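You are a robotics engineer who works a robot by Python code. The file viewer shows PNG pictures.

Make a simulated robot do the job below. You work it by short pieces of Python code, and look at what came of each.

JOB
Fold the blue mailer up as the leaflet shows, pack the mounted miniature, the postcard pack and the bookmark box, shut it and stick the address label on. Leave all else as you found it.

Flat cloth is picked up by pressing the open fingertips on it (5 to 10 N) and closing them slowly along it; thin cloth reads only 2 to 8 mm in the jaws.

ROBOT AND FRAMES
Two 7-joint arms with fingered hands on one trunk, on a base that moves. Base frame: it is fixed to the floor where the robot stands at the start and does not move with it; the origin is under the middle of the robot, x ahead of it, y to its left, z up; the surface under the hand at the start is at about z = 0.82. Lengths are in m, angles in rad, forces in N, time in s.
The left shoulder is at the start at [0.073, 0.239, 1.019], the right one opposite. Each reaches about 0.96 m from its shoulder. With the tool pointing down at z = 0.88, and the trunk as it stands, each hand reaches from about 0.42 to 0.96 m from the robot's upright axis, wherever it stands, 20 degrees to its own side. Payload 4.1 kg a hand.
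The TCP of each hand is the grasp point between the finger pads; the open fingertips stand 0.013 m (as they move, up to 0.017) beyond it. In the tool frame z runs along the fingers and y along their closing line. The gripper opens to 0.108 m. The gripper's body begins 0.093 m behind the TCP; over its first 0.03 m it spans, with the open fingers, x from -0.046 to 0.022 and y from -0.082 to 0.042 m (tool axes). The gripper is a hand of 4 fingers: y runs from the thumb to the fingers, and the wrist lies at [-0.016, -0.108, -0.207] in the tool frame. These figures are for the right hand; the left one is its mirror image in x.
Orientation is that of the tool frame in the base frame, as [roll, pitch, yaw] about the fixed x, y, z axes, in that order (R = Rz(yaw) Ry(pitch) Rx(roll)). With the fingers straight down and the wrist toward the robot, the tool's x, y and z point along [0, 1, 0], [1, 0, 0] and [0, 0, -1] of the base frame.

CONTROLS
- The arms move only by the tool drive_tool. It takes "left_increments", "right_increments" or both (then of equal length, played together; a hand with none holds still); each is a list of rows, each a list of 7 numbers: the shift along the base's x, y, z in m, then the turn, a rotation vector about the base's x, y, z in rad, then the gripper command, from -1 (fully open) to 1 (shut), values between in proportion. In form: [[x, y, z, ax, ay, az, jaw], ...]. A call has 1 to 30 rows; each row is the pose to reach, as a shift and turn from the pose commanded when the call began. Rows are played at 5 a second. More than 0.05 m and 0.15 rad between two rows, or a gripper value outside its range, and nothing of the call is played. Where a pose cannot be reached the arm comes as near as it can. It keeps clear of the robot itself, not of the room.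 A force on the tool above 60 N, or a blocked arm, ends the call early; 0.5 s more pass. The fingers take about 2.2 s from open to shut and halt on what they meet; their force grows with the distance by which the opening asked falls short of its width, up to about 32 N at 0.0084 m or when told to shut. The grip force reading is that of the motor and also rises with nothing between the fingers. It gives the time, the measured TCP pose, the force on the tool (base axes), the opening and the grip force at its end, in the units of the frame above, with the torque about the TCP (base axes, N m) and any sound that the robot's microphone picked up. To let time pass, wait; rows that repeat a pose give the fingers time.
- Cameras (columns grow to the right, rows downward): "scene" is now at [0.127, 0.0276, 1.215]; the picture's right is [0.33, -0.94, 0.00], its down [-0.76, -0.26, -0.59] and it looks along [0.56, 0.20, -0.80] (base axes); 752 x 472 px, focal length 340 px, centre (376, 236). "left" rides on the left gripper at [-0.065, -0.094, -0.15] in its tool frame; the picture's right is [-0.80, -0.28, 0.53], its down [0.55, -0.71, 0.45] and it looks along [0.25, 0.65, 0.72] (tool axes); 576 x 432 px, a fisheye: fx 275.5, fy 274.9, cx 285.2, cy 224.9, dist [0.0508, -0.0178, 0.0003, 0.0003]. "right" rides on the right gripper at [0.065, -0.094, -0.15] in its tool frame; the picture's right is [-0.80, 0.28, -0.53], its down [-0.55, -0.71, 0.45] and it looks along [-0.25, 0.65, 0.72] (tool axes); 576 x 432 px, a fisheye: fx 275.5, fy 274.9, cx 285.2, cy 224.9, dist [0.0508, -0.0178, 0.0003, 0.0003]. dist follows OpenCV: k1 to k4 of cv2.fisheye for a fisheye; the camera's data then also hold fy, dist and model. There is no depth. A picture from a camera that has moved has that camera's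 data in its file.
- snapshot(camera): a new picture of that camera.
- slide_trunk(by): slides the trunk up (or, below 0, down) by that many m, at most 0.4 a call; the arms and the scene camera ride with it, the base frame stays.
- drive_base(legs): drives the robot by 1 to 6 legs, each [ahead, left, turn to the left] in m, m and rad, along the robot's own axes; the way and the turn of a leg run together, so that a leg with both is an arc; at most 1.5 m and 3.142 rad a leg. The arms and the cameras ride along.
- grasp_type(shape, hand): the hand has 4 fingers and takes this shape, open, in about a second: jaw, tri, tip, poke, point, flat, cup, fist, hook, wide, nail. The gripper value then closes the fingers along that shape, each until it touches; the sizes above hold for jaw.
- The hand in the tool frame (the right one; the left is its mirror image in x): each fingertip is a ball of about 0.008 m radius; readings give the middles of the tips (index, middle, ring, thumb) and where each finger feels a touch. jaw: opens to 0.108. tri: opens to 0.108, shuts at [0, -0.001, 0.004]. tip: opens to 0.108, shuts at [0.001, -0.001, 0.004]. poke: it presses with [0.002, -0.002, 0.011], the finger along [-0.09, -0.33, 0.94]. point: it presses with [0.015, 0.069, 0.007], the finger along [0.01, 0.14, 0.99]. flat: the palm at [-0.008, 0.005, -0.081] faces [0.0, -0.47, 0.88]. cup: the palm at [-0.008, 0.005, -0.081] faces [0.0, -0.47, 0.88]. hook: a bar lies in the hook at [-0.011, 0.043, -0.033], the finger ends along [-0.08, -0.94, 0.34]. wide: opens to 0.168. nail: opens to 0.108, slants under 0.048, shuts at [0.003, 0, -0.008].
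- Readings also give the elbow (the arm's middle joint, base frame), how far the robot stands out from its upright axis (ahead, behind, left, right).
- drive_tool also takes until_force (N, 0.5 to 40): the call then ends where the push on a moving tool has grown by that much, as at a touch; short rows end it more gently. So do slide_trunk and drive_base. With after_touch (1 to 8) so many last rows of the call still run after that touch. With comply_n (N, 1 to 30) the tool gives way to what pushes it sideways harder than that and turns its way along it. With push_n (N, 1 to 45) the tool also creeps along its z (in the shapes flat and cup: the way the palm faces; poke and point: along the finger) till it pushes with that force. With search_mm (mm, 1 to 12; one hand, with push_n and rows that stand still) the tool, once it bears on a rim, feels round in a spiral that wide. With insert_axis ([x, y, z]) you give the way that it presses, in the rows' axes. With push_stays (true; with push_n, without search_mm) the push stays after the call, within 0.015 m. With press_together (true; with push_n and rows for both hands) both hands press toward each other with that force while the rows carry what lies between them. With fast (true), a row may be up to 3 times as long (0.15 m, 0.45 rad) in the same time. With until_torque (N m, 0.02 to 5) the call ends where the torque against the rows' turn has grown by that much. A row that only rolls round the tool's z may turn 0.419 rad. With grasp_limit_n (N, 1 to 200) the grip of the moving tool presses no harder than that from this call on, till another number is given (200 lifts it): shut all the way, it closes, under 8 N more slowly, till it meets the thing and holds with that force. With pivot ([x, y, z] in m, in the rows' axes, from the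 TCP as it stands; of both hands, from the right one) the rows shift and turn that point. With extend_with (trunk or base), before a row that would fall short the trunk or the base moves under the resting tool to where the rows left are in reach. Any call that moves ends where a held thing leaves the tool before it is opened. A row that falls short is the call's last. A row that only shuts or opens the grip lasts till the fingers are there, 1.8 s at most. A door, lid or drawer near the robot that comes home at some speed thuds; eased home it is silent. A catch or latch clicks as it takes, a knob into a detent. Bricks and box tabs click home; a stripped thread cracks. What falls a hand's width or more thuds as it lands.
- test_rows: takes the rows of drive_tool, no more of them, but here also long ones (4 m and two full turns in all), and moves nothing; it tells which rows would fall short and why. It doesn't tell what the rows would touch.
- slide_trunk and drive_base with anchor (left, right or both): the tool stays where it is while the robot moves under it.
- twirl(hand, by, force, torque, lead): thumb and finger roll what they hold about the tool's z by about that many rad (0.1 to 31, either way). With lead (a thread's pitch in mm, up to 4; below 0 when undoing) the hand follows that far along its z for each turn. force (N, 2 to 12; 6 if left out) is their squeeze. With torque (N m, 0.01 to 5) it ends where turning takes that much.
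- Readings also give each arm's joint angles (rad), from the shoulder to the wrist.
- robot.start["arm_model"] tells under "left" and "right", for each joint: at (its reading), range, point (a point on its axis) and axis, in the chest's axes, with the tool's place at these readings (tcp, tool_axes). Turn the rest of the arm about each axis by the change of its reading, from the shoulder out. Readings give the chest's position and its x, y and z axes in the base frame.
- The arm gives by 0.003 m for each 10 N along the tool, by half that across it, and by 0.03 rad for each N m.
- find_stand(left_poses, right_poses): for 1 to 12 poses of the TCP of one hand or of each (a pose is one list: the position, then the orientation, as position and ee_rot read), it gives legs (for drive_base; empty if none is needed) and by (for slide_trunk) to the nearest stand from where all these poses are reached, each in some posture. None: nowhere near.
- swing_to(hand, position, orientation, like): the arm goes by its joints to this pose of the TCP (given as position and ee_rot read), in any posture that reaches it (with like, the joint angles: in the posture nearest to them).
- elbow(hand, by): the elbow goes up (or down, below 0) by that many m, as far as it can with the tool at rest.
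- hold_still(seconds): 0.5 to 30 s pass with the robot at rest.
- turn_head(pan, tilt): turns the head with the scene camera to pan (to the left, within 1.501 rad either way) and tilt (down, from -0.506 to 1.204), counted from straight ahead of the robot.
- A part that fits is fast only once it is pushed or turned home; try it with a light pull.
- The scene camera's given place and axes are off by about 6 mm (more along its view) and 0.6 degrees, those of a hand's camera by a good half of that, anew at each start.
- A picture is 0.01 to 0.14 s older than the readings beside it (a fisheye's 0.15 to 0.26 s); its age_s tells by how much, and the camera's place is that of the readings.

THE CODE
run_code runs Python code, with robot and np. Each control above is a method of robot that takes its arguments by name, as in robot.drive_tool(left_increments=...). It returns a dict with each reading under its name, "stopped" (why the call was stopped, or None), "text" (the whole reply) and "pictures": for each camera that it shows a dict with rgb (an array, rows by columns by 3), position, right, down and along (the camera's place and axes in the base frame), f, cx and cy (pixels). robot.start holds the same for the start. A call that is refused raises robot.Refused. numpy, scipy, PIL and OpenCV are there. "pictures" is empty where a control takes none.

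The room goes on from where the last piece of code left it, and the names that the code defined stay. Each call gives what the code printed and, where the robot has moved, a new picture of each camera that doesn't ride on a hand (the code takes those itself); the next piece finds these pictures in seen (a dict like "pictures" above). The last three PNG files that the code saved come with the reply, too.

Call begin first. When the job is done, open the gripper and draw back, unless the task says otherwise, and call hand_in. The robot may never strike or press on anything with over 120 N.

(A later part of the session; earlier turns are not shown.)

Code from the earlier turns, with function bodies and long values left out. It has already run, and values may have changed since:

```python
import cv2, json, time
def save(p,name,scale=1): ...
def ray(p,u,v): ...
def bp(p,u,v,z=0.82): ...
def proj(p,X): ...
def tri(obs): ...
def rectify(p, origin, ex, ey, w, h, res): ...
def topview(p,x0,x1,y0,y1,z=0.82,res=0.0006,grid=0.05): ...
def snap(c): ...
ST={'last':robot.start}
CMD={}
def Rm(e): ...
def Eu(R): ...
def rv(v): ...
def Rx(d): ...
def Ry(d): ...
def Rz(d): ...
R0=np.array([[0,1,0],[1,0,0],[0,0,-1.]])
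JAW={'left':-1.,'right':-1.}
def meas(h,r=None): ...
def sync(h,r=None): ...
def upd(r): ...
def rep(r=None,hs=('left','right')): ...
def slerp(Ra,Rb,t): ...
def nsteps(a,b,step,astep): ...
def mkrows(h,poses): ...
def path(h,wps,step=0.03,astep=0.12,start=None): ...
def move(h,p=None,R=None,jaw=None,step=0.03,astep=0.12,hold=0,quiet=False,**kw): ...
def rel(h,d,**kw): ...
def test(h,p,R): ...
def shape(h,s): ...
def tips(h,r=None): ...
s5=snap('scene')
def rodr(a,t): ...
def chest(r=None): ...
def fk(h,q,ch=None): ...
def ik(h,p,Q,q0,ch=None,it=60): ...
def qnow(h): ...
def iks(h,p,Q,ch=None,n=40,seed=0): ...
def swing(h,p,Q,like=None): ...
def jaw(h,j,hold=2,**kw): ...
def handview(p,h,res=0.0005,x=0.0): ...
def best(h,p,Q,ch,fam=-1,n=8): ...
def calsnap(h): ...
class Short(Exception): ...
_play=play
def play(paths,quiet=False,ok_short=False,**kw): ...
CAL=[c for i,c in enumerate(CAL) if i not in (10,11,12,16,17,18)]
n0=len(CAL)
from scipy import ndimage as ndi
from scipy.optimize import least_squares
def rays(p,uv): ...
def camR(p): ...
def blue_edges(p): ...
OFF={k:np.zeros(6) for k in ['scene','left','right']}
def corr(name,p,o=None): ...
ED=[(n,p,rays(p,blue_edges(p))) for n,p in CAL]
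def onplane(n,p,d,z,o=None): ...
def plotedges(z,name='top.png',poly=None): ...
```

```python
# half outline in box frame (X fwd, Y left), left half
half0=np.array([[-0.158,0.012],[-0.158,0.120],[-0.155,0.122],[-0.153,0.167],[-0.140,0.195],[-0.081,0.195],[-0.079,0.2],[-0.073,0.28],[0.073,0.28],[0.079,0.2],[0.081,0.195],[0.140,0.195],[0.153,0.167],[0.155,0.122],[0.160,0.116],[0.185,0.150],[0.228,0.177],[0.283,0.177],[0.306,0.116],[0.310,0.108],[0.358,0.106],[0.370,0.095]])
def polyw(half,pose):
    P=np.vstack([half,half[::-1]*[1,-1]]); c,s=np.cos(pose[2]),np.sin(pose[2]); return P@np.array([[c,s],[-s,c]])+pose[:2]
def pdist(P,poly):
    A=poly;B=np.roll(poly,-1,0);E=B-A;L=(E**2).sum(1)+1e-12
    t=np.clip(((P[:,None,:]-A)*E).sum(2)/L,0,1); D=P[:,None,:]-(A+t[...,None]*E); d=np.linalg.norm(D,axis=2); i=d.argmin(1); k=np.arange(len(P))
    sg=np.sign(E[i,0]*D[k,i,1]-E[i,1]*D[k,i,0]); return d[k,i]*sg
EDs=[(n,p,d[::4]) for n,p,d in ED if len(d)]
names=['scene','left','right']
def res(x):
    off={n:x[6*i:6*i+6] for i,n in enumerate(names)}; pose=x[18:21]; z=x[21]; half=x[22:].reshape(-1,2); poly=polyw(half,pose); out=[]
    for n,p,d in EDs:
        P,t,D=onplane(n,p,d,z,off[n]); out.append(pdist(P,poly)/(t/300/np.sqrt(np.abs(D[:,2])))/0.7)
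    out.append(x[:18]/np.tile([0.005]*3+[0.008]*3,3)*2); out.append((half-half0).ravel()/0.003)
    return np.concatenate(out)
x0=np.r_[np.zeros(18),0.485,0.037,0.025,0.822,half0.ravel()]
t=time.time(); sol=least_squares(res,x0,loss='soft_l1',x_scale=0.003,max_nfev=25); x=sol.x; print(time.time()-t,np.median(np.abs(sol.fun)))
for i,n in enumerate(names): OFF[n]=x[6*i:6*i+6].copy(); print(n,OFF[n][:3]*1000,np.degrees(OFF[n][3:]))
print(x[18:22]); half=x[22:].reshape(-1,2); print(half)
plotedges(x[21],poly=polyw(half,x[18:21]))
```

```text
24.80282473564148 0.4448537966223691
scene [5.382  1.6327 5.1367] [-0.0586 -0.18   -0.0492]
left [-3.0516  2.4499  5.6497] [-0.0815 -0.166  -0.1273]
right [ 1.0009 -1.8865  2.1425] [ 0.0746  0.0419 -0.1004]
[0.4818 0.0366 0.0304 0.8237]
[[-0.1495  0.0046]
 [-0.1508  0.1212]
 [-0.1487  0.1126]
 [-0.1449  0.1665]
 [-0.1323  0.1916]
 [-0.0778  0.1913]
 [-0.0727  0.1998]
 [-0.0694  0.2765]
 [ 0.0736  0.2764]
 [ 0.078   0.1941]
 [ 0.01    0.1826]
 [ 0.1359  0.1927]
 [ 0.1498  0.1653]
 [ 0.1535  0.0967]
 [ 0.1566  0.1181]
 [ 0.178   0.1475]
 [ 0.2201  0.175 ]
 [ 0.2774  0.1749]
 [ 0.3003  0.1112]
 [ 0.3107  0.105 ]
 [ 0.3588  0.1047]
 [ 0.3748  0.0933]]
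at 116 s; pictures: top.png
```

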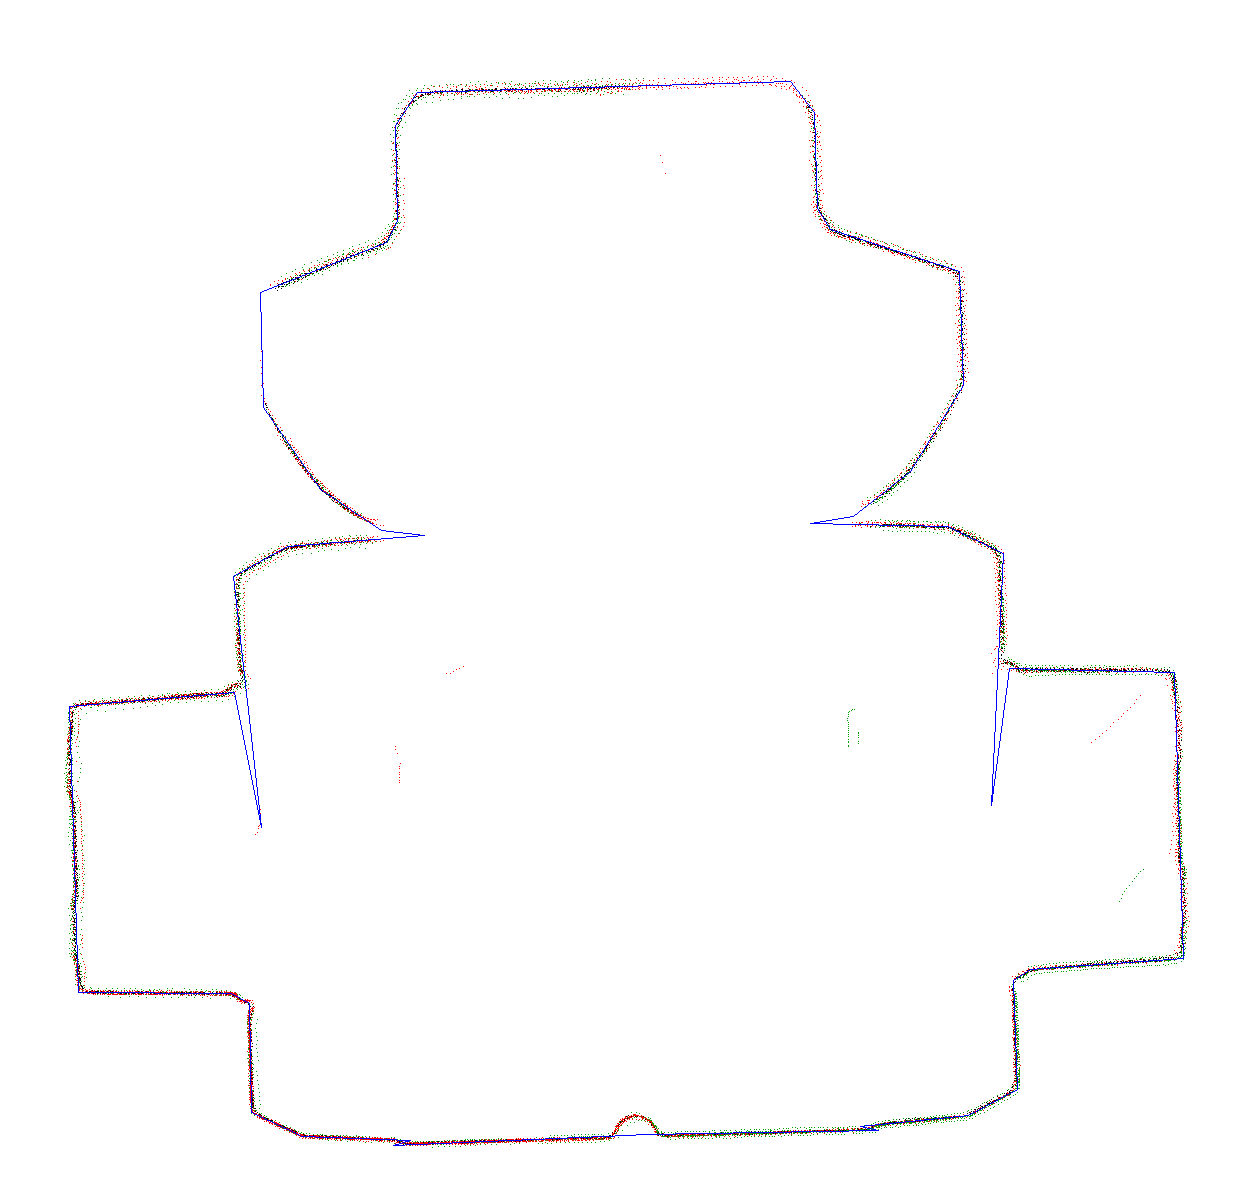

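```python
_snap=snap
def snap(c): return corr(c,_snap(c))
BOX=dict(c=np.array([0.4838,0.0367]),yaw=0.0304,z=0.822)
def Bm(): return rv([0,0,BOX['yaw']])
def W(X,Y,Z=0): return np.r_[BOX['c'],BOX['z']]+Bm()@np.array([X,Y,Z],float)
def Binv(P): return (np.array(P)-np.r_[BOX['c'],BOX['z']])@Bm()
def boxview(p,X0,X1,Y0,Y1,Z=0.002,res=0.0005,grid=0.02,gain=1.0):
    im=rectify(p,W(X1,Y1,Z),-Bm()[:,1],-Bm()[:,0],Y1-Y0,X1-X0,res)
    im=(255*(im/255.)**(1/gain)).astype(np.uint8)
    if grid:
        for X in np.arange(np.ceil(X0/grid)*grid,X1,grid):
            v=int(round((X1-X)/res)); cv2.putText(im,'%d'%round(X*1000),(2,v-2),0,0.35,(255,255,0),1)
            for Y in np.arange(np.ceil(Y0/grid)*grid,Y1,grid):
                cv2.drawMarker(im,(int(round((Y1-Y)/res)),v),(255,255,0),cv2.MARKER_CROSS,3,1)
        for Y in np.arange(np.ceil(Y0/grid)*grid,Y1,grid):
            cv2.putText(im,'%d'%round(Y*1000),(int(round((Y1-Y)/res))-10,10),0,0.35,(255,255,0),1)
    return im
save(boxview(corr('scene',s5),-0.17,0.39,-0.3,0.3,res=0.0005,gain=1.4),'top.png')
Z=[]
for p in [[0.36,-0.30,0.84]]:
    move('right',[0.38,-0.28,0.9],R0,quiet=True)
    move('right',p,R0,hold=2)
    r=rel('right',[0,0,-0.025],step=0.002,until_force=2.5)
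    r=upd(robot.hold_still(seconds=0.6)); rep(r,['right']); print(r['right_fingertips']); print(tips('right'))
```

```text
R p [ 0.3589 -0.3009  0.8389] F [0.0, -0.1, -0.3] T [0.02, 0.0, 0.01] gap 0.0456 gf 0.0 err [-1.1 -0.9 -1.1]
   left_mean force: [0.05, -0.02, -0.05] | right_mean force: [-0.08, 0.04, 0.07] | right joints allow a turn about the tool's z of: [1.571, -0.873]
R p [ 0.3611 -0.2999  0.8216] F [-0.4, 0.3, 0.4] T [0.02, 0.05, 0.0] gap 0.0455 gf 0.0 err [0. 0. 0.]
STOPPED stopped in row 12 (right hand): the force on the tool changed by as much as was asked; the commanded pose now lies on the row's line, as far along as the tool got
   right joints allow a turn about the tool's z of: [1.745, -0.873] | stopped in row 12 (right hand): the force on the tool changed by as much as was asked; the commanded pose now lies on the row's line, as far along as the tool got
R p [ 0.3612 -0.2995  0.8216] F [-0.2, 0.1, 0.8] T [-0.01, 0.0, -0.02] gap 0.0455 gf 0.1 err [0.1 0.4 0. ]
   left_mean force: [-0.14, -0.02, -0.11] | right_mean force: [0.0, 0.14, 0.06]
[[-0.0003, 0.0302, -0.0082], [-0.0088, -0.0035, -0.051], [-0.027, -0.0081, -0.0594], [-0.002, -0.0305, -0.0091]]
[[ 0.3914 -0.2996  0.8299]
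 [ 0.3576 -0.308   0.8726]
 [ 0.3531 -0.3261  0.8812]
 [ 0.3307 -0.3016  0.8306]]
at 123 s; pictures: scene, top.png
```

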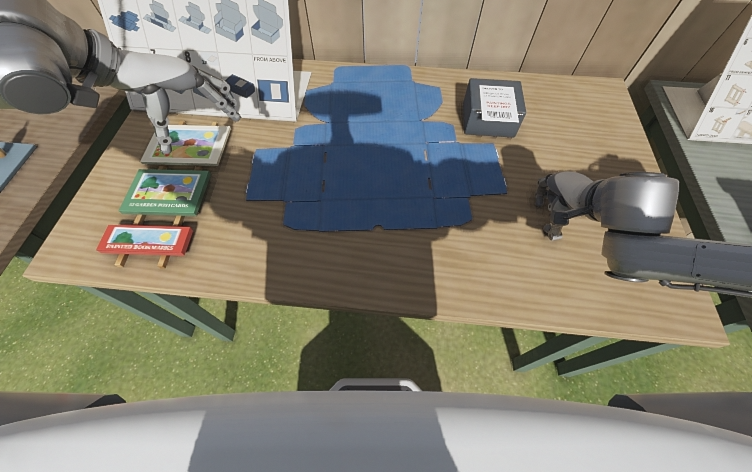

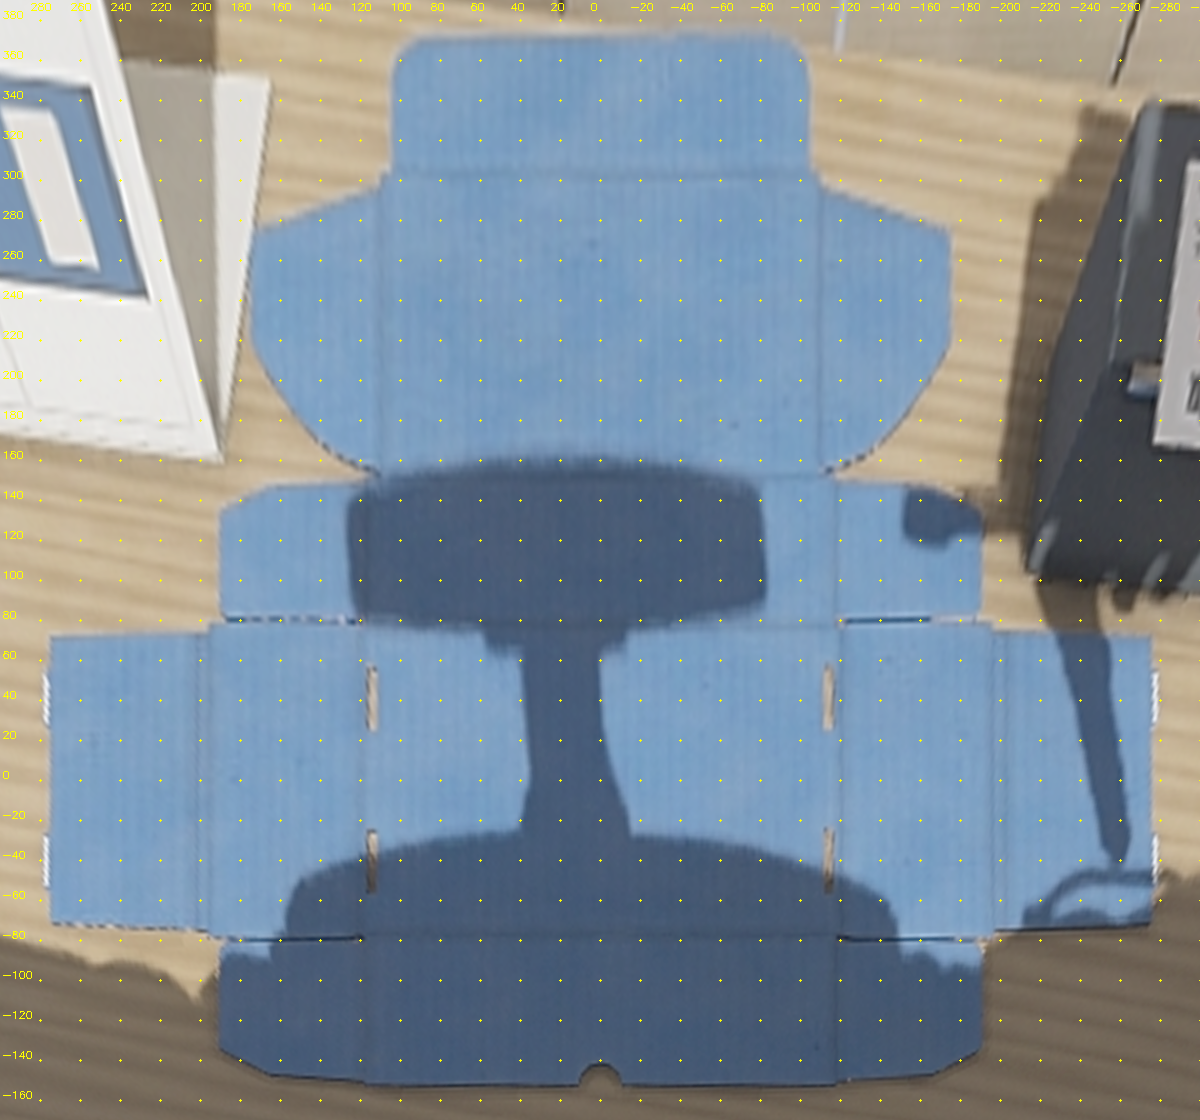

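```python
BOX['z']=0.821
rel('right',[0,0,0.04],quiet=True)
def at(tip,P,Q): return np.array(P)-Q@np.array(tip)
def touch(h,d,f=2.5,step=0.002,quiet=True):
    r=_play({h:path(h,[(CMD[h][0]+np.array(d,float),)],step)},quiet=True,until_force=f) 
    return r
_rep=rep
def rep(r=None,hs=('left','right')):
    r=r or ST['last']
    for h in hs:
        F=r.get(h+'_mean force',r[h+'_force'])
        print(h[0].upper(),'box',np.round(Binv(r[h+'_position'])*1000,1),'F',F,'T',r[h+'_torque'],'gap',r[h+'_finger_gap'],'gf',r[h+'_finger_force'],'err',np.round((np.array(r[h+'_position'])-CMD[h][0])*1000,1))
    ex=[l for l in r['text'].split('\n') if not any(l.startswith(k) for k in ['t:','left_p','left_e','left_fo','left_tor','left_fi','left_s','left_j','right_p','right_e','right_fo','right_tor','right_fi','right_s','right_j','trunk tr','robot x','stands','chest','head p','left joints allow','right joints allow','left_mean','right_mean','stopped in'])]
    if r['stopped']: print('STOPPED',r['stopped'][:110])
    if ex: print('  ',' | '.join(ex))
def still(t=0.6,hs=('left','right')):
    r=upd(robot.hold_still(seconds=t)); rep(r,hs); return r
def btips(h): return np.round(Binv(tips(h))*1000,1)
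QL=Bm()@Rz(-80)@R0
move('left',W(0.03,0.085,0.06),QL,jaw=-0.2,hold=2)
move('left',W(0.03,0.085,0.025),hold=2); print(btips('left'))
touch('left',[0,0,-0.03],3); still(hs=['left']); print(btips('left'))
r=play({'left':[(*CMD['left'],JAW['left'])]*4},push_n=8,push_stays=True); print(btips('left'))
QR=Bm()@Ry(-8)@R0
TH=np.array([-0.002,-0.0305,-0.009])
move('right',at(TH,W(-0.170,-0.05,0.04),QR),QR,hold=1)
move('right',at(TH,W(-0.170,-0.05,0.018),QR),QR,hold=2)
touch('right',[0,0,-0.02],2.5); still(); print(btips('right'))
save(snap('right'),'r.png',2)
```

```text
L box [28.4 80.8 57.5] F [0.29, -0.27, -0.22] T [-0.04, 0.02, -0.03] gap 0.065 gf 0.0 err [-1.5 -4.3 -2.5]
L box [32.2 81.6 21.1] F [0.42, 0.0, 0.23] T [0.01, 0.01, 0.01] gap 0.0651 gf 0.2 err [ 2.3 -3.4 -3.9]
[[ 32.1  40.4  15.9]
 [ 49.2  43.5  16.8]
 [ 66.4  46.5  21.1]
 [ 28.8 121.1  18.3]]
L box [32.3 83.1 15.1] F [-1.0, -0.3, 0.9] T [-0.04, -0.03, 0.02] gap 0.065 gf 0.1 err [0. 0. 0.]
STOPPED stopped in row 6 (left hand): the force on the tool changed by as much as was asked; the commanded pose now li
   left_touch: [-, [0.0152, 0.039, 0.013], -, -]
L box [32.2 83.  15.2] F [0.53, 0.34, 0.54] T [0.0, 0.01, 0.0] gap 0.065 gf 0.1 err [-0.1 -0.1  0.1]
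   left_touch: [-, [0.014, 0.0386, 0.0123], -, -]
[[ 32.2  41.8  10. ]
 [ 48.1  44.9  10.7]
 [ 66.5  47.9  15.2]
 [ 28.9 124.6  12.3]]
L box [32.5 82.5 14.8] F [0.0, 1.02, 7.05] T [0.03, -0.05, 0.02] gap 0.065 gf 0.0 err [0. 0. 0.]
   left_touch: [[-0.0131, 0.0427, 0.0139], [0.0117, 0.0384, 0.0135], -, [0.0015, -0.0464, 0.0117]]
[[ 30.2  41.1  10.8]
 [ 49.5  45.6  10.8]
 [ 66.8  47.5  15.3]
 [ 29.2 124.2  11.6]]
R box [-138.4  -51.4   36.5] F [-0.7, 0.6, 0.9] T [-0.02, 0.01, 0.01] gap 0.0455 gf 0.2 err [ 0.2 -3.4  1.2]
   left_touch: [[-0.013, 0.0398, 0.0125], [0.0144, 0.0377, 0.0116], -, [0.0001, -0.0397, 0.0127]]
R box [-140.5  -49.9   15.5] F [0.08, 0.42, -0.02] T [0.01, -0.01, 0.01] gap 0.0455 gf 0.2 err [-1.9 -1.9  2.2]
   left_touch: [[-0.0122, 0.0401, 0.0121], [0.0136, 0.0381, 0.0122], -, [-0.0002, -0.0398, 0.0128]]
R box [-139.5  -49.3    4.9] F [-0.2, 0.1, 0.6] T [0.01, -0.03, -0.01] gap 0.0459 gf 0.1 err [0. 0. 0.]
STOPPED stopped in row 7 (right hand): the force on the tool changed by as much as was asked; the commanded pose now l
   left_touch: [[-0.0129, 0.0403, 0.0124], [0.0145, 0.0381, 0.0117], -, [-0.0009, -0.0404, 0.0129]]
L box [32.3 82.8 14.7] F [-1.45, -1.69, 7.82] T [0.1, 0.09, 0.02] gap 0.0598 gf 0.8 err [-0.2  0.2 -0.1]
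R box [-140.3  -48.3    4.1] F [0.07, -0.06, 0.83] T [-0.01, 0.05, 0.0] gap 0.0454 gf 0.1 err [-0.9  1.  -0.8]
   left_touch: [[-0.013, 0.0404, 0.0124], [0.0146, 0.0384, 0.0127], -, [0.0007, -0.0396, 0.0136]] | right_touch: [-, -, -, [0.0034, -0.0279, 0.0008]]
[[-111.6  -48.5   16.4]
 [-150.9  -57.    54.1]
 [-156.6  -75.2   61.8]
 [-171.8  -50.3    8.9]]
at 137 s; pictures: scene, r.png
```

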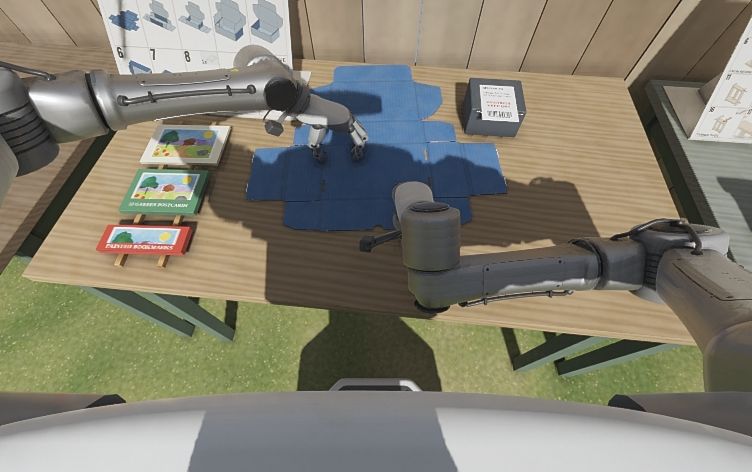

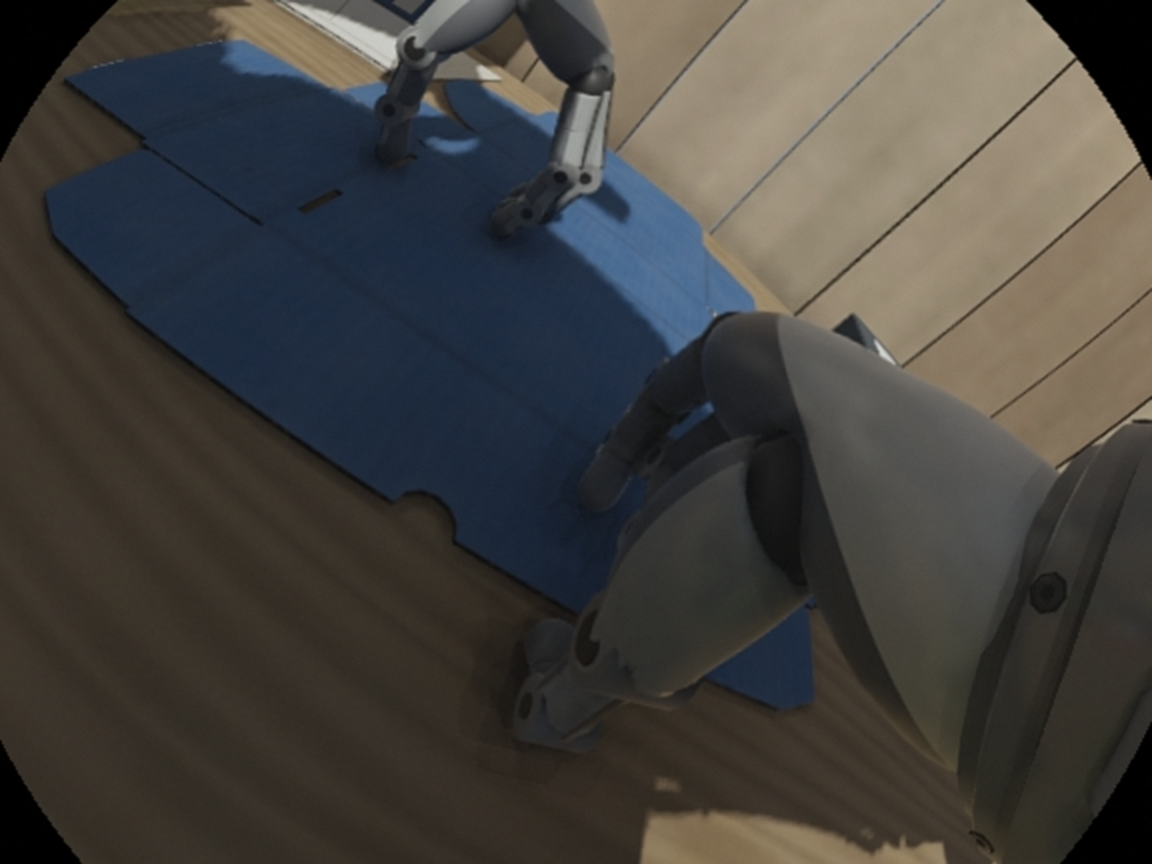

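```python
def brel(h,d,**kw): return rel(h,Bm()@np.array(d,float),**kw)
def info(h,r=None):
    r=r or ST['last']; print(h[0].upper(),np.round(Binv(r[h+'_position'])*1000,1),'F',r.get(h+'_mean force',r[h+'_force']),'idx',btips(h)[0],'th',btips(h)[3],'touch',r.get(h+'_touch'),r['stopped'] and 'STOP')
brel('right',[0.006,0,-0.0008],step=0.003,hold=2,quiet=True); info('right')
for k in range(5):
    r=brel('right',[0.0025,0,0],step=0.003,hold=2,quiet=True); info('right')
    if abs(r['right_mean force'][0])>6: break
save(snap('right'),'r.png',2); save(snap('left'),'l.png',2)
```

```text
R [-132.3  -48.8    2.5] F [-0.89, -0.15, 1.19] idx [-103.6  -49.    14.8] th [-163.8  -50.9    7.3] touch [None, None, None, [0.0029, -0.0283, 0.0006]] None
R [-130.6  -48.4    3.9] F [-0.99, -0.15, 1.25] idx [-101.9  -48.6   16.2] th [-162.1  -50.4    8.7] touch [None, None, None, [0.0033, -0.0276, 0.0013]] None
R [-127.8  -49.     3.2] F [-0.49, 0.16, 1.27] idx [-99.1 -49.3  15.5] th [-159.1  -49.7    7.8] touch [None, None, None, [0.0028, -0.0272, 0.0]] None
R [-125.4  -49.5    3.4] F [-1.03, -0.47, 4.4] idx [-96.6 -49.7  15.7] th [-158.2  -51.9    8.1] touch [None, None, None, [0.0036, -0.0289, 0.0001]] None
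R [-122.8  -47.5    4.5] F [-3.17, 0.77, 6.17] idx [-94.  -47.7  16.7] th [-156.5  -50.5    9.5] touch [None, None, None, [0.0012, -0.0292, 0.0011]] None
R [-122.   -48.2    4. ] F [-6.67, -0.33, 7.37] idx [-93.2 -48.4  16.1] th [-155.7  -51.2    9.1] touch [None, None, None, [-0.0009, -0.0289, 0.0]] None
at 143 s; pictures: scene, r.png, l.png
```

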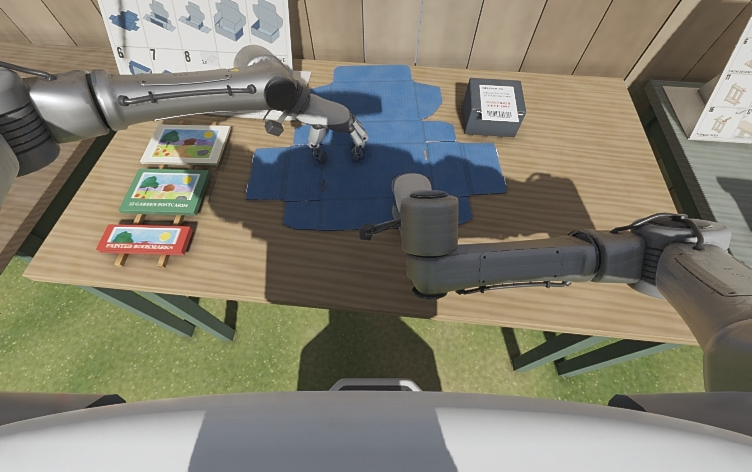

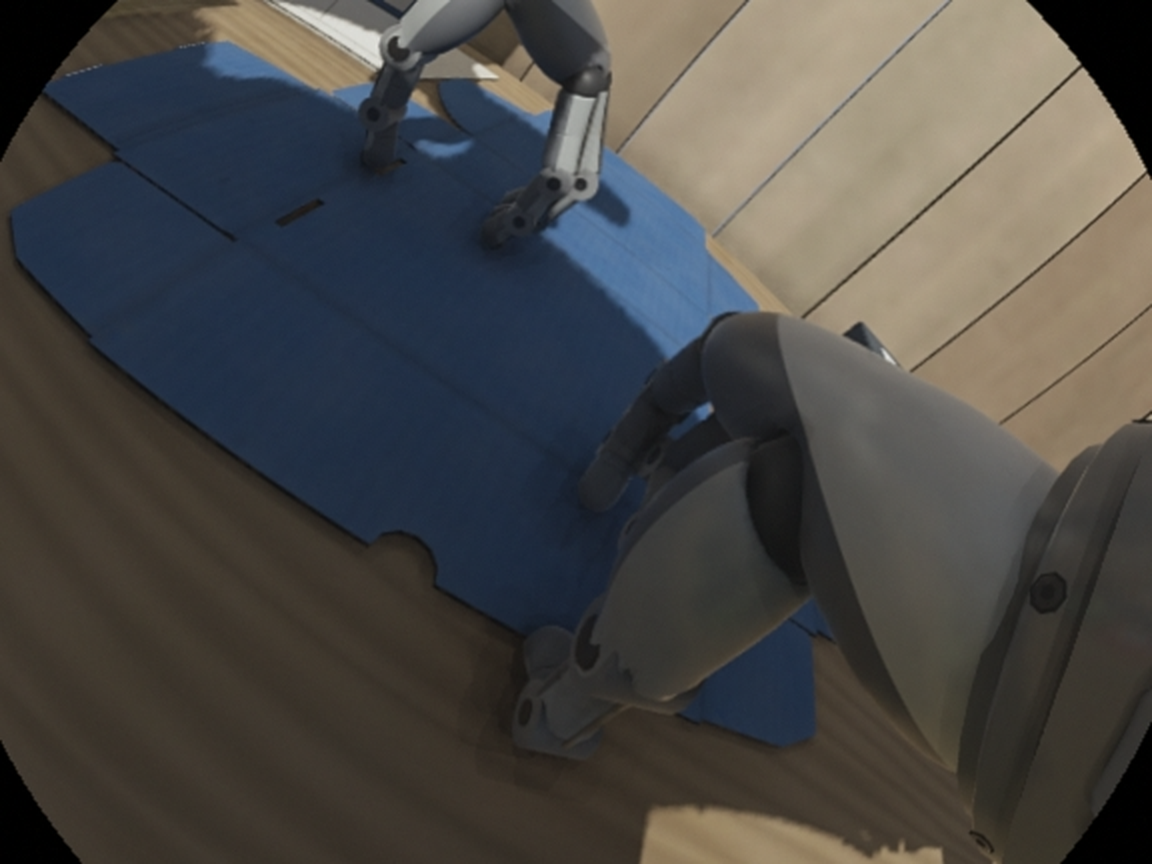

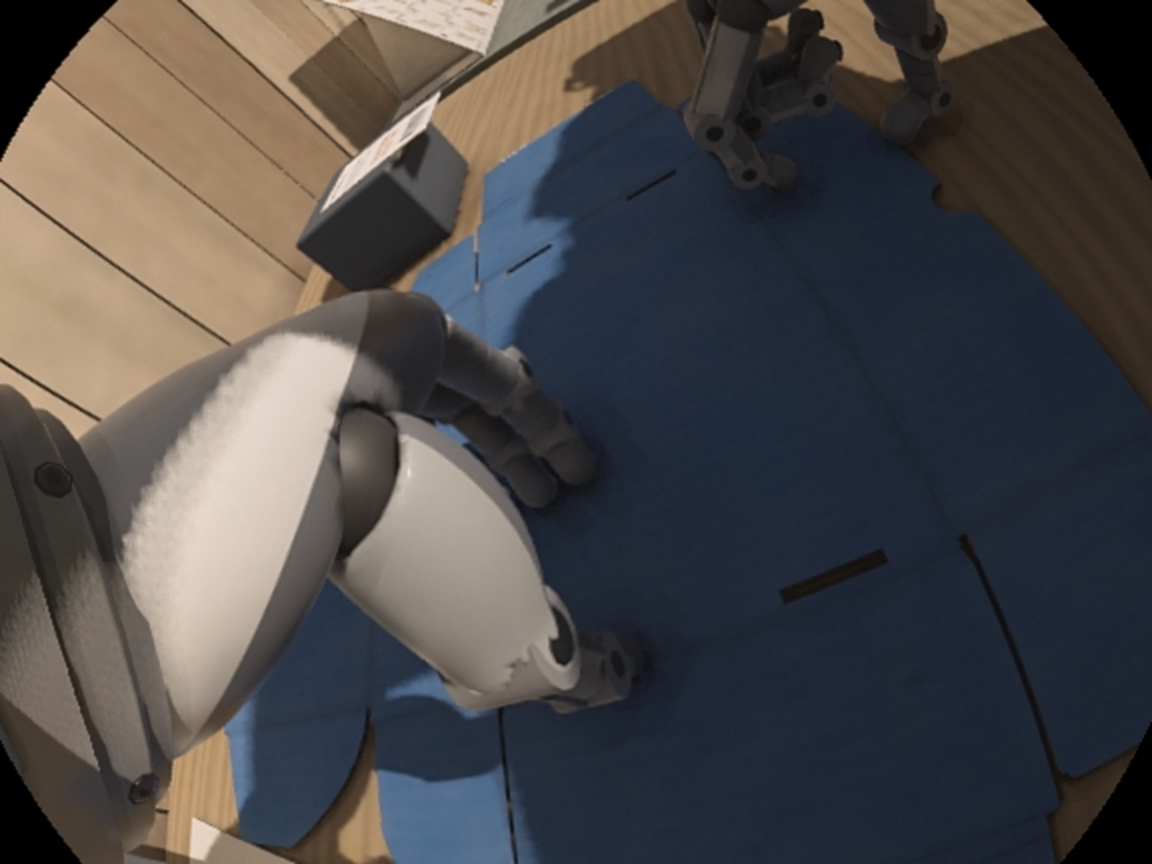

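```python
for k in range(6):
    r=brel('right',[0.0002,0,0.0015],step=0.003,hold=2,quiet=True); info('right')
save(snap('right'),'r.png',2); save(snap('left'),'l.png',2)
```

```text
R [-121.8  -48.7    4.5] F [-7.16, -1.66, 5.06] idx [-93.  -49.   16.7] th [-154.6  -50.7    8.2] touch [None, None, None, [-0.0025, -0.0278, 0.0004]] None
R [-121.3  -49.3    3.7] F [-6.3, -2.37, 0.75] idx [-92.5 -49.6  15.9] th [-153.   -51.3    8.1] touch [None, None, None, [-0.006, -0.0261, 0.0002]] None
R [-120.9  -48.4    5.1] F [-5.49, -2.51, -0.74] idx [-92.1 -48.7  17.4] th [-152.7  -49.2    9.7] touch [None, None, None, [-0.0059, -0.0256, -0.0014]] None
R [-121.1  -48.9    4.6] F [-4.27, -1.9, -0.53] idx [-92.4 -49.2  16.9] th [-152.9  -49.7    9.2] touch [None, None, None, [-0.0071, -0.0257, -0.0015]] None
R [-120.5  -47.8    7.6] F [-3.28, -1.3, -0.53] idx [-91.7 -48.   19.9] th [-152.2  -48.5   12.2] touch [None, None, None, [-0.0068, -0.0256, -0.0001]] None
R [-120.4  -47.7    8.4] F [-3.49, -0.97, -1.54] idx [-91.6 -47.9  20.7] th [-152.2  -49.8   13.5] touch [None, None, None, [-0.0071, -0.0272, -0.0013]] None
at 148 s; pictures: scene, r.png, l.png
```

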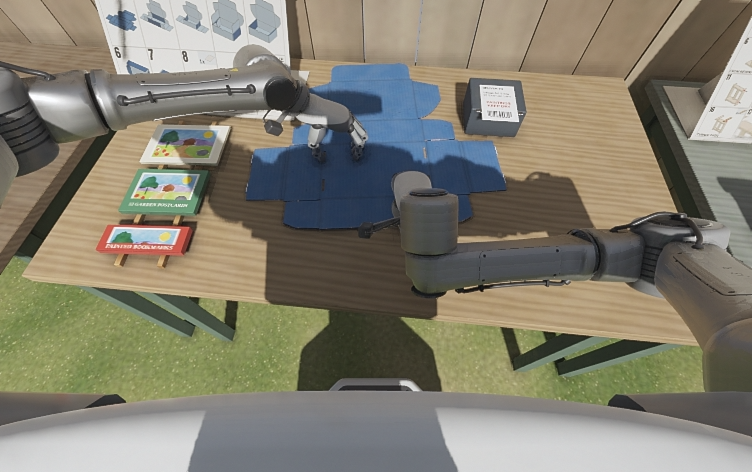

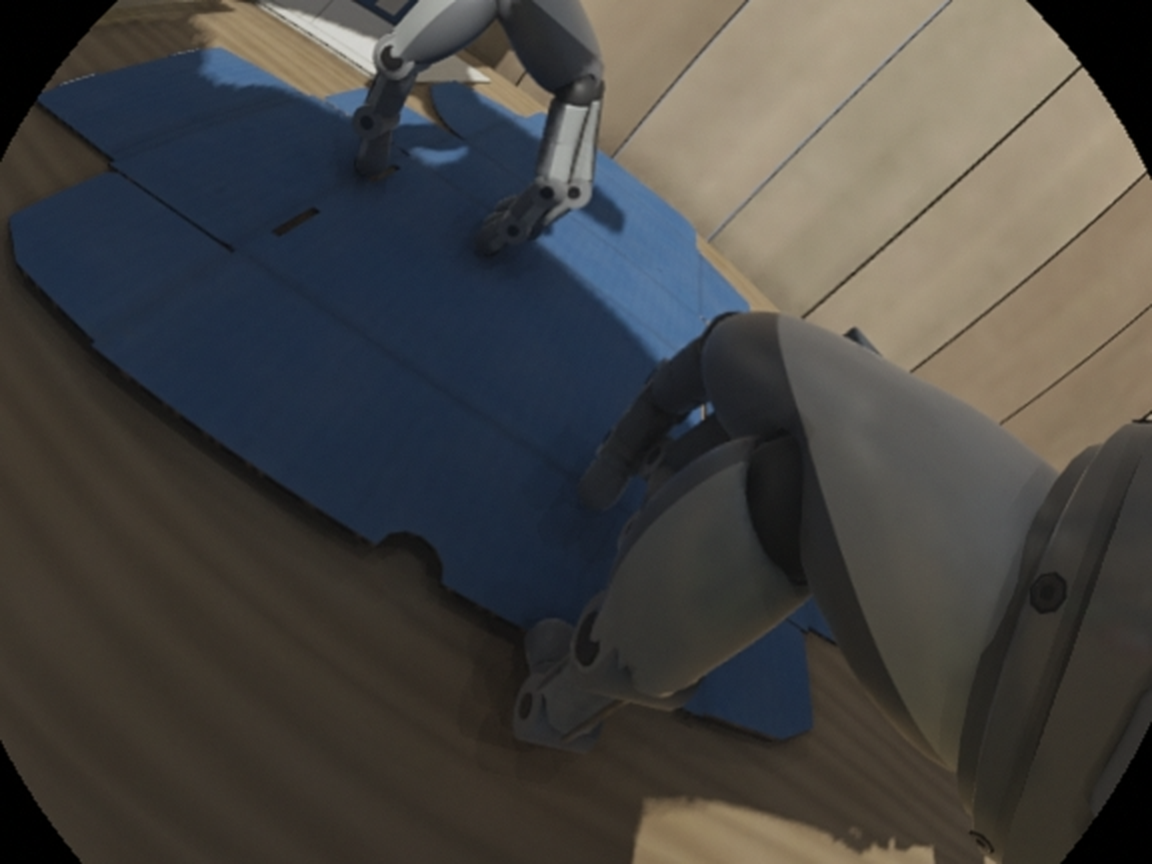

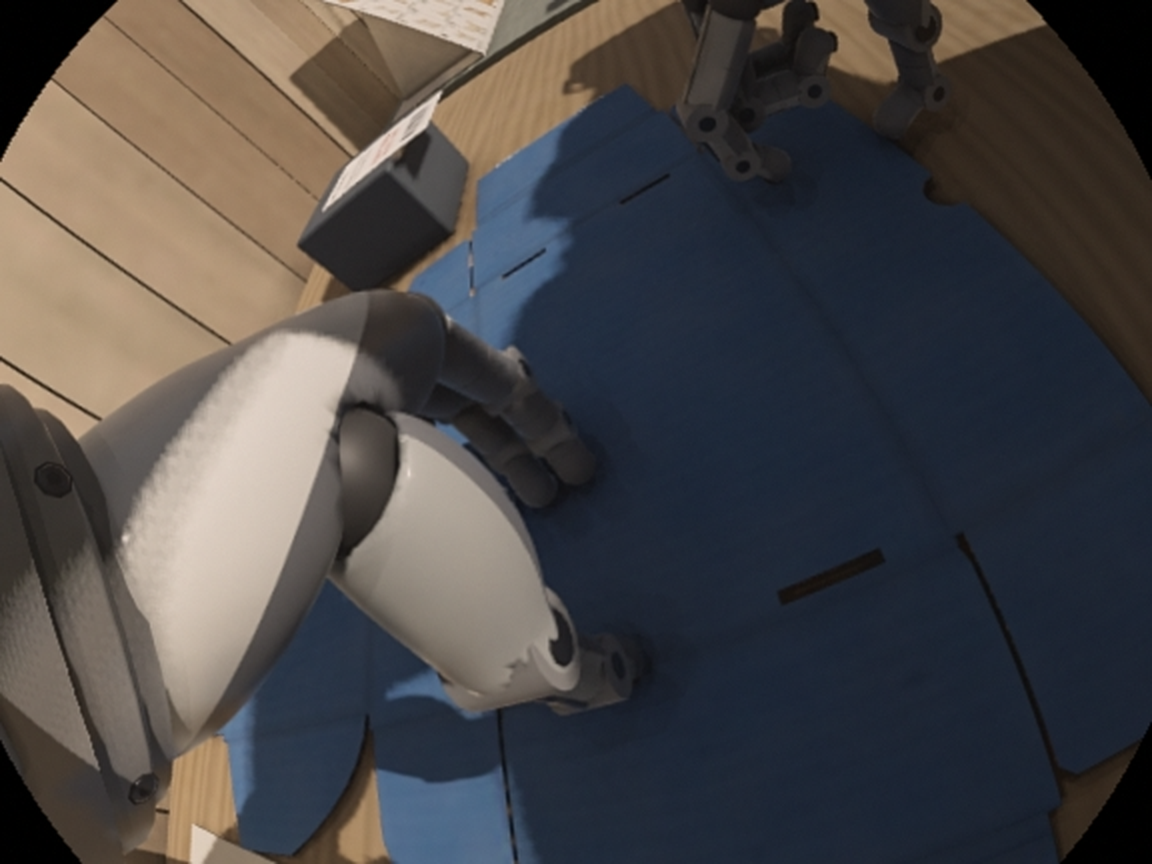

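```python
p0=Binv(CMD['right'][0]); r_=0.074; a0=np.radians(4)
for a in [8,13,19,26,34,42,50]:
    a=np.radians(a); d=np.array([r_*(np.cos(a0)-np.cos(a)),0,r_*(np.sin(a)-np.sin(a0))])
    r=move('right',W(*(p0+d)),step=0.004,hold=2,quiet=True); print(round(np.degrees(a)),end=' '); info('right')
    F=np.array(r['right_mean force'])
    if np.linalg.norm(F)>9 or np.linalg.norm(F)<0.4: break
save(snap('right'),'r.png',2); save(snap('left'),'l.png',2)
```

```text
8 R [-118.5  -48.3   14.7] F [-0.16, -0.05, -0.01] idx [-89.8 -48.6  27. ] th [-150.2  -49.2   19.1] touch None None
at 149 s; pictures: scene, r.png, l.png
```

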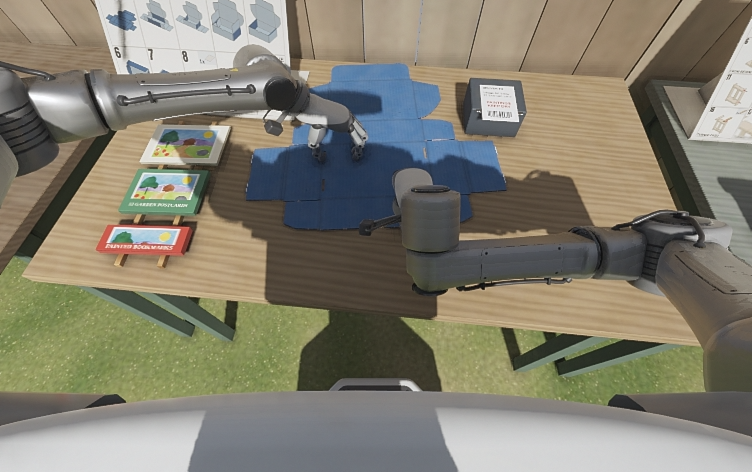

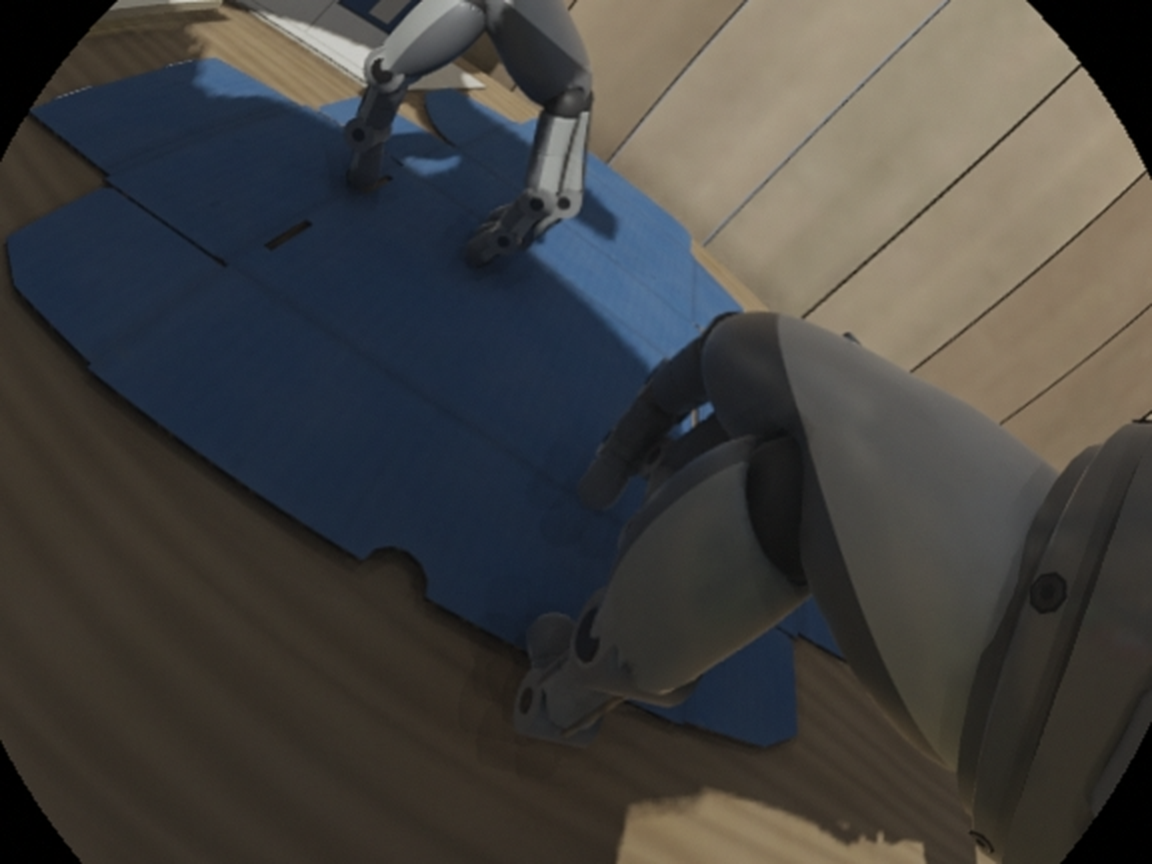

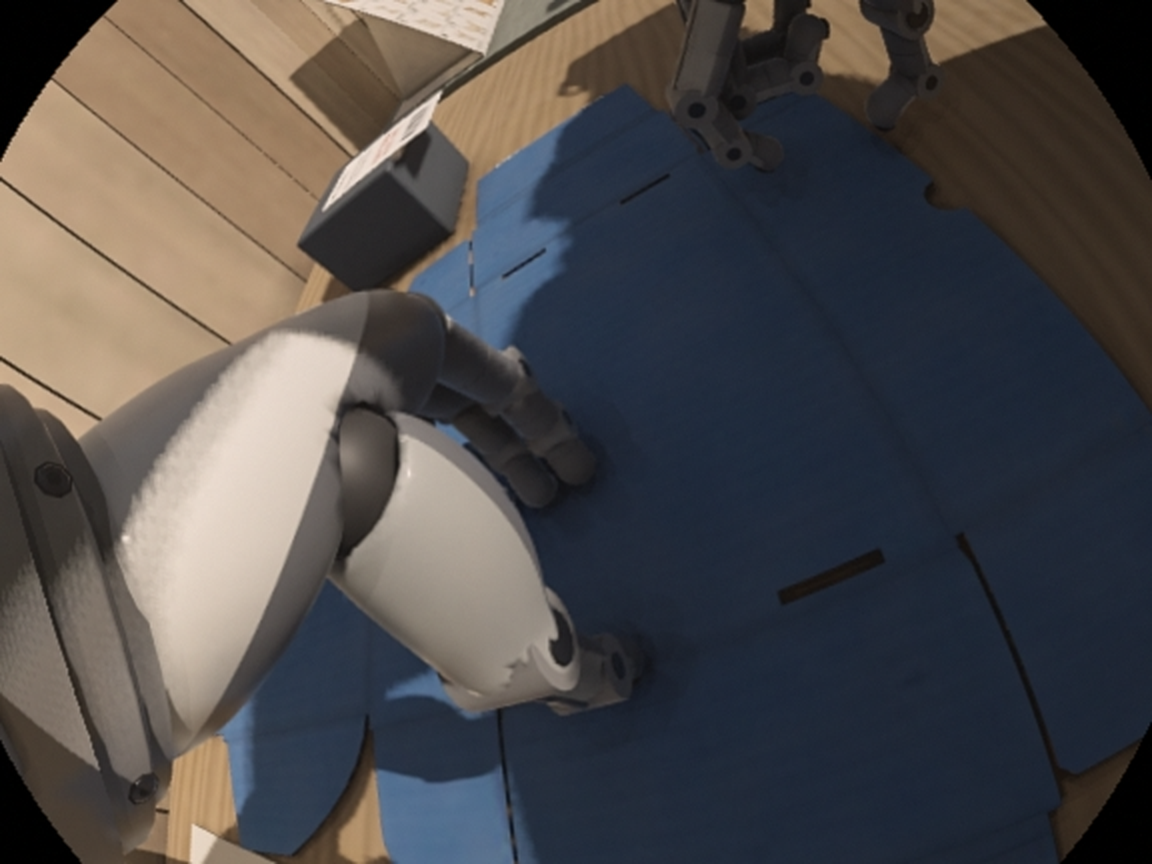

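```python
def mir(P): return [(x,-y) for x,y in P]
PAN={} # name: (parent, hinge point, axis, polygon mm)
PAN['base']=(None,None,None,[(-77,-121),(-77,121),(77,121),(77,-121)])
PAN['F']=('base',(-77,0),(0,1,0),[(-77,-118),(-152.5,-118),(-152.5,-11),(-146,-8),(-142.5,0),(-146,8),(-152.5,11),(-152.5,118),(-77,118)])
PAN['B']=('base',(77,0),(0,-1,0),[(77,-118),(152,-118),(152,118),(77,118)])
PAN['lid']=('B',(152.5,0),(0,-1,0),[(152.5,-110),(303,-110),(303,110),(152.5,110)])
PAN['tuck']=('lid',(303,0),(0,-1,0),[(303,-104),(357,-104),(368,-100),(373,-90),(373,90),(368,100),(357,104),(303,104)])
for n,s in (('L',1),('R',-1)):
    f=(lambda P:P) if s>0 else mir
    PAN['eF'+n]=('F',(0,118*s),(s,0,0),f([(-80,118),(-150.5,118),(-147,166),(-134.5,191),(-81,191)]))
    PAN['eB'+n]=('B',(0,118*s),(s,0,0),f([(80,118),(150.5,118),(147,166),(134.5,191),(81,191)]))
    PAN['d'+n]=('lid',(0,110*s),(s,0,0),f([(154,110),(160,129),(176,148),(218,175),(275.5,175),(298,110)]))
    PAN['S'+n]=('base',(0,121*s),(s,0,0),f([(-77,121),(-77,196),(77,196),(77,121)]))
    PAN['T'+n]=('S'+n,(0,196*s),(s,0,0),f([(-75,196),(-75,203),(75,203),(75,196)]))
    PAN['I'+n]=('T'+n,(0,203*s),(s,0,0),f([(-75,203),(-71.5,276),(71.5,276),(75,203)]))
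ANG={k:0. for k in PAN if k!='base'}
def ptf(k,A=None):
    A=A or ANG
    if k=='base': return np.eye(3),np.array([0,0,0.001])
    par,hp,ax,_=PAN[k]; R,t=ptf(par,A); hp=np.array([hp[0],hp[1],0])/1000; Ri=rv(np.array(ax)*np.radians(A[k]))
    return R@Ri,t+R@(hp-Ri@hp)
def ppt(k,X,Y,Z=0,A=None):
    R,t=ptf(k,A); return W(*(R@np.array([X,Y,Z])/1000+t))
def ppoly(k,A=None,poly=None):
    R,t=ptf(k,A); P=np.array([(x,y,0) for x,y in (poly or PAN[k][3])])/1000; return (P@R.T+t)@Bm().T+np.r_[BOX['c'],BOX['z']]
SLOTS=[[(a*26,b*111.5),(a*58,b*111.5),(a*58,b*116.5),(a*26,b*116.5)] for a in(1,-1) for b in (1,-1)]
def dense(P,n=12):
    return np.vstack([P[i]+(P[(i+1)%len(P)]-P[i])*np.linspace(0,1,n,endpoint=False)[:,None] for i in range(len(P))])
def overlay(p,sc=2,gain=1.5,crop=None,panels=None,A=None):
    im=cv2.resize((255*(p['rgb']/255.)**(1/gain)).astype(np.uint8),None,fx=sc,fy=sc,interpolation=cv2.INTER_CUBIC)
    L=[(ppoly(k,A),k) for k in (PAN if panels is None else panels)]+([(ppoly('base',A,s),'slot') for s in SLOTS] if panels is None or 'base' in panels else [])
    for P,k in L:
        D=dense(P,10); 
        if p.get('model')!='fisheye' and ((D-p['position'])@p['along']).min()<0.01: continue
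        q=(proj(p,D)+0.5)*sc-0.5
        for u,v in q: cv2.circle(im,(int(round(u)),int(round(v))),1,(255,60,60) if k[0] in 'ed' else (255,255,0),-1)
    if crop: im=im[int(crop[1]*sc):int(crop[3]*sc),int(crop[0]*sc):int(crop[2]*sc)]
    return im
def setp(keys,x):
    for k,v in zip(keys,x):
        if k=='x': BOX['c'][0]=v/1000
        elif k=='y': BOX['c'][1]=v/1000
        elif k=='yaw': BOX['yaw']=np.radians(v)
        else: ANG[k]=v
def getp(keys): return np.array([BOX['c'][0]*1000 if k=='x' else BOX['c'][1]*1000 if k=='y' else np.degrees(BOX['yaw']) if k=='yaw' else ANG[k] for k in keys])
def fitedges(pics,keys,show=True,tol=6):
    E=[(p,blue_edges(p)[::2]) for p in pics]; x0=getp(keys)
    def f(x):
        setp(keys,x); out=[]
        PP=[dense(ppoly(k),3) for k in PAN]
        for p,e in E:
            if len(e)==0: continue
            # signed distance to the union of the projected panels
            ds=[]
            for P in PP:
                q=proj(p,P); d=np.abs(pdist(e,q)); 
                A=q;B=np.roll(q,-1,0); c=((A[:,1]>e[:,1:2])!=(B[:,1]>e[:,1:2]))&(e[:,0:1]<(B[:,0]-A[:,0])*(e[:,1:2]-A[:,1])/(B[:,1]-A[:,1]+1e-12)+A[:,0])
                ds.append(np.where(c.sum(1)%2==1,-d,d))
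            out.append(np.min(ds,0))
        out.append((x-x0)*0.02)
        return np.concatenate(out)
    s=least_squares(f,x0,loss='soft_l1',f_scale=2,diff_step=None,max_nfev=15)
    s=least_squares(f,s.x,loss='cauchy',f_scale=1,max_nfev=15); setp(keys,s.x)
    if show: print(dict(zip(keys,np.round(s.x,1).tolist())),'med res',round(float(np.median(np.abs(s.fun))),2))
def fitpts(obs,keys):
    x0=getp(keys)
    def f(x):
        setp(keys,x); return np.concatenate([proj(p,ppt(k,X,Y))[0]-[u,v] for p,k,X,Y,u,v in obs]+[(x-x0)*0.005])
    s=least_squares(f,x0); setp(keys,s.x); print(dict(zip(keys,np.round(s.x,1).tolist())),np.round(s.fun[:2*len(obs)],1))
def snap3(): 
    global ps,pl,pr
    ps,pl,pr=snap('scene'),snap('left'),snap('right'); return [ps,pl,pr]
fitedges(snap3(),['x','y','yaw','F'])
save(overlay(pr),'r.png'); save(overlay(pl),'l.png')
```

```text
{'x': 489.6, 'y': 38.8, 'yaw': 2.6, 'F': 2.2} med res 0.51
at 149 s; pictures: r.png, l.png
```

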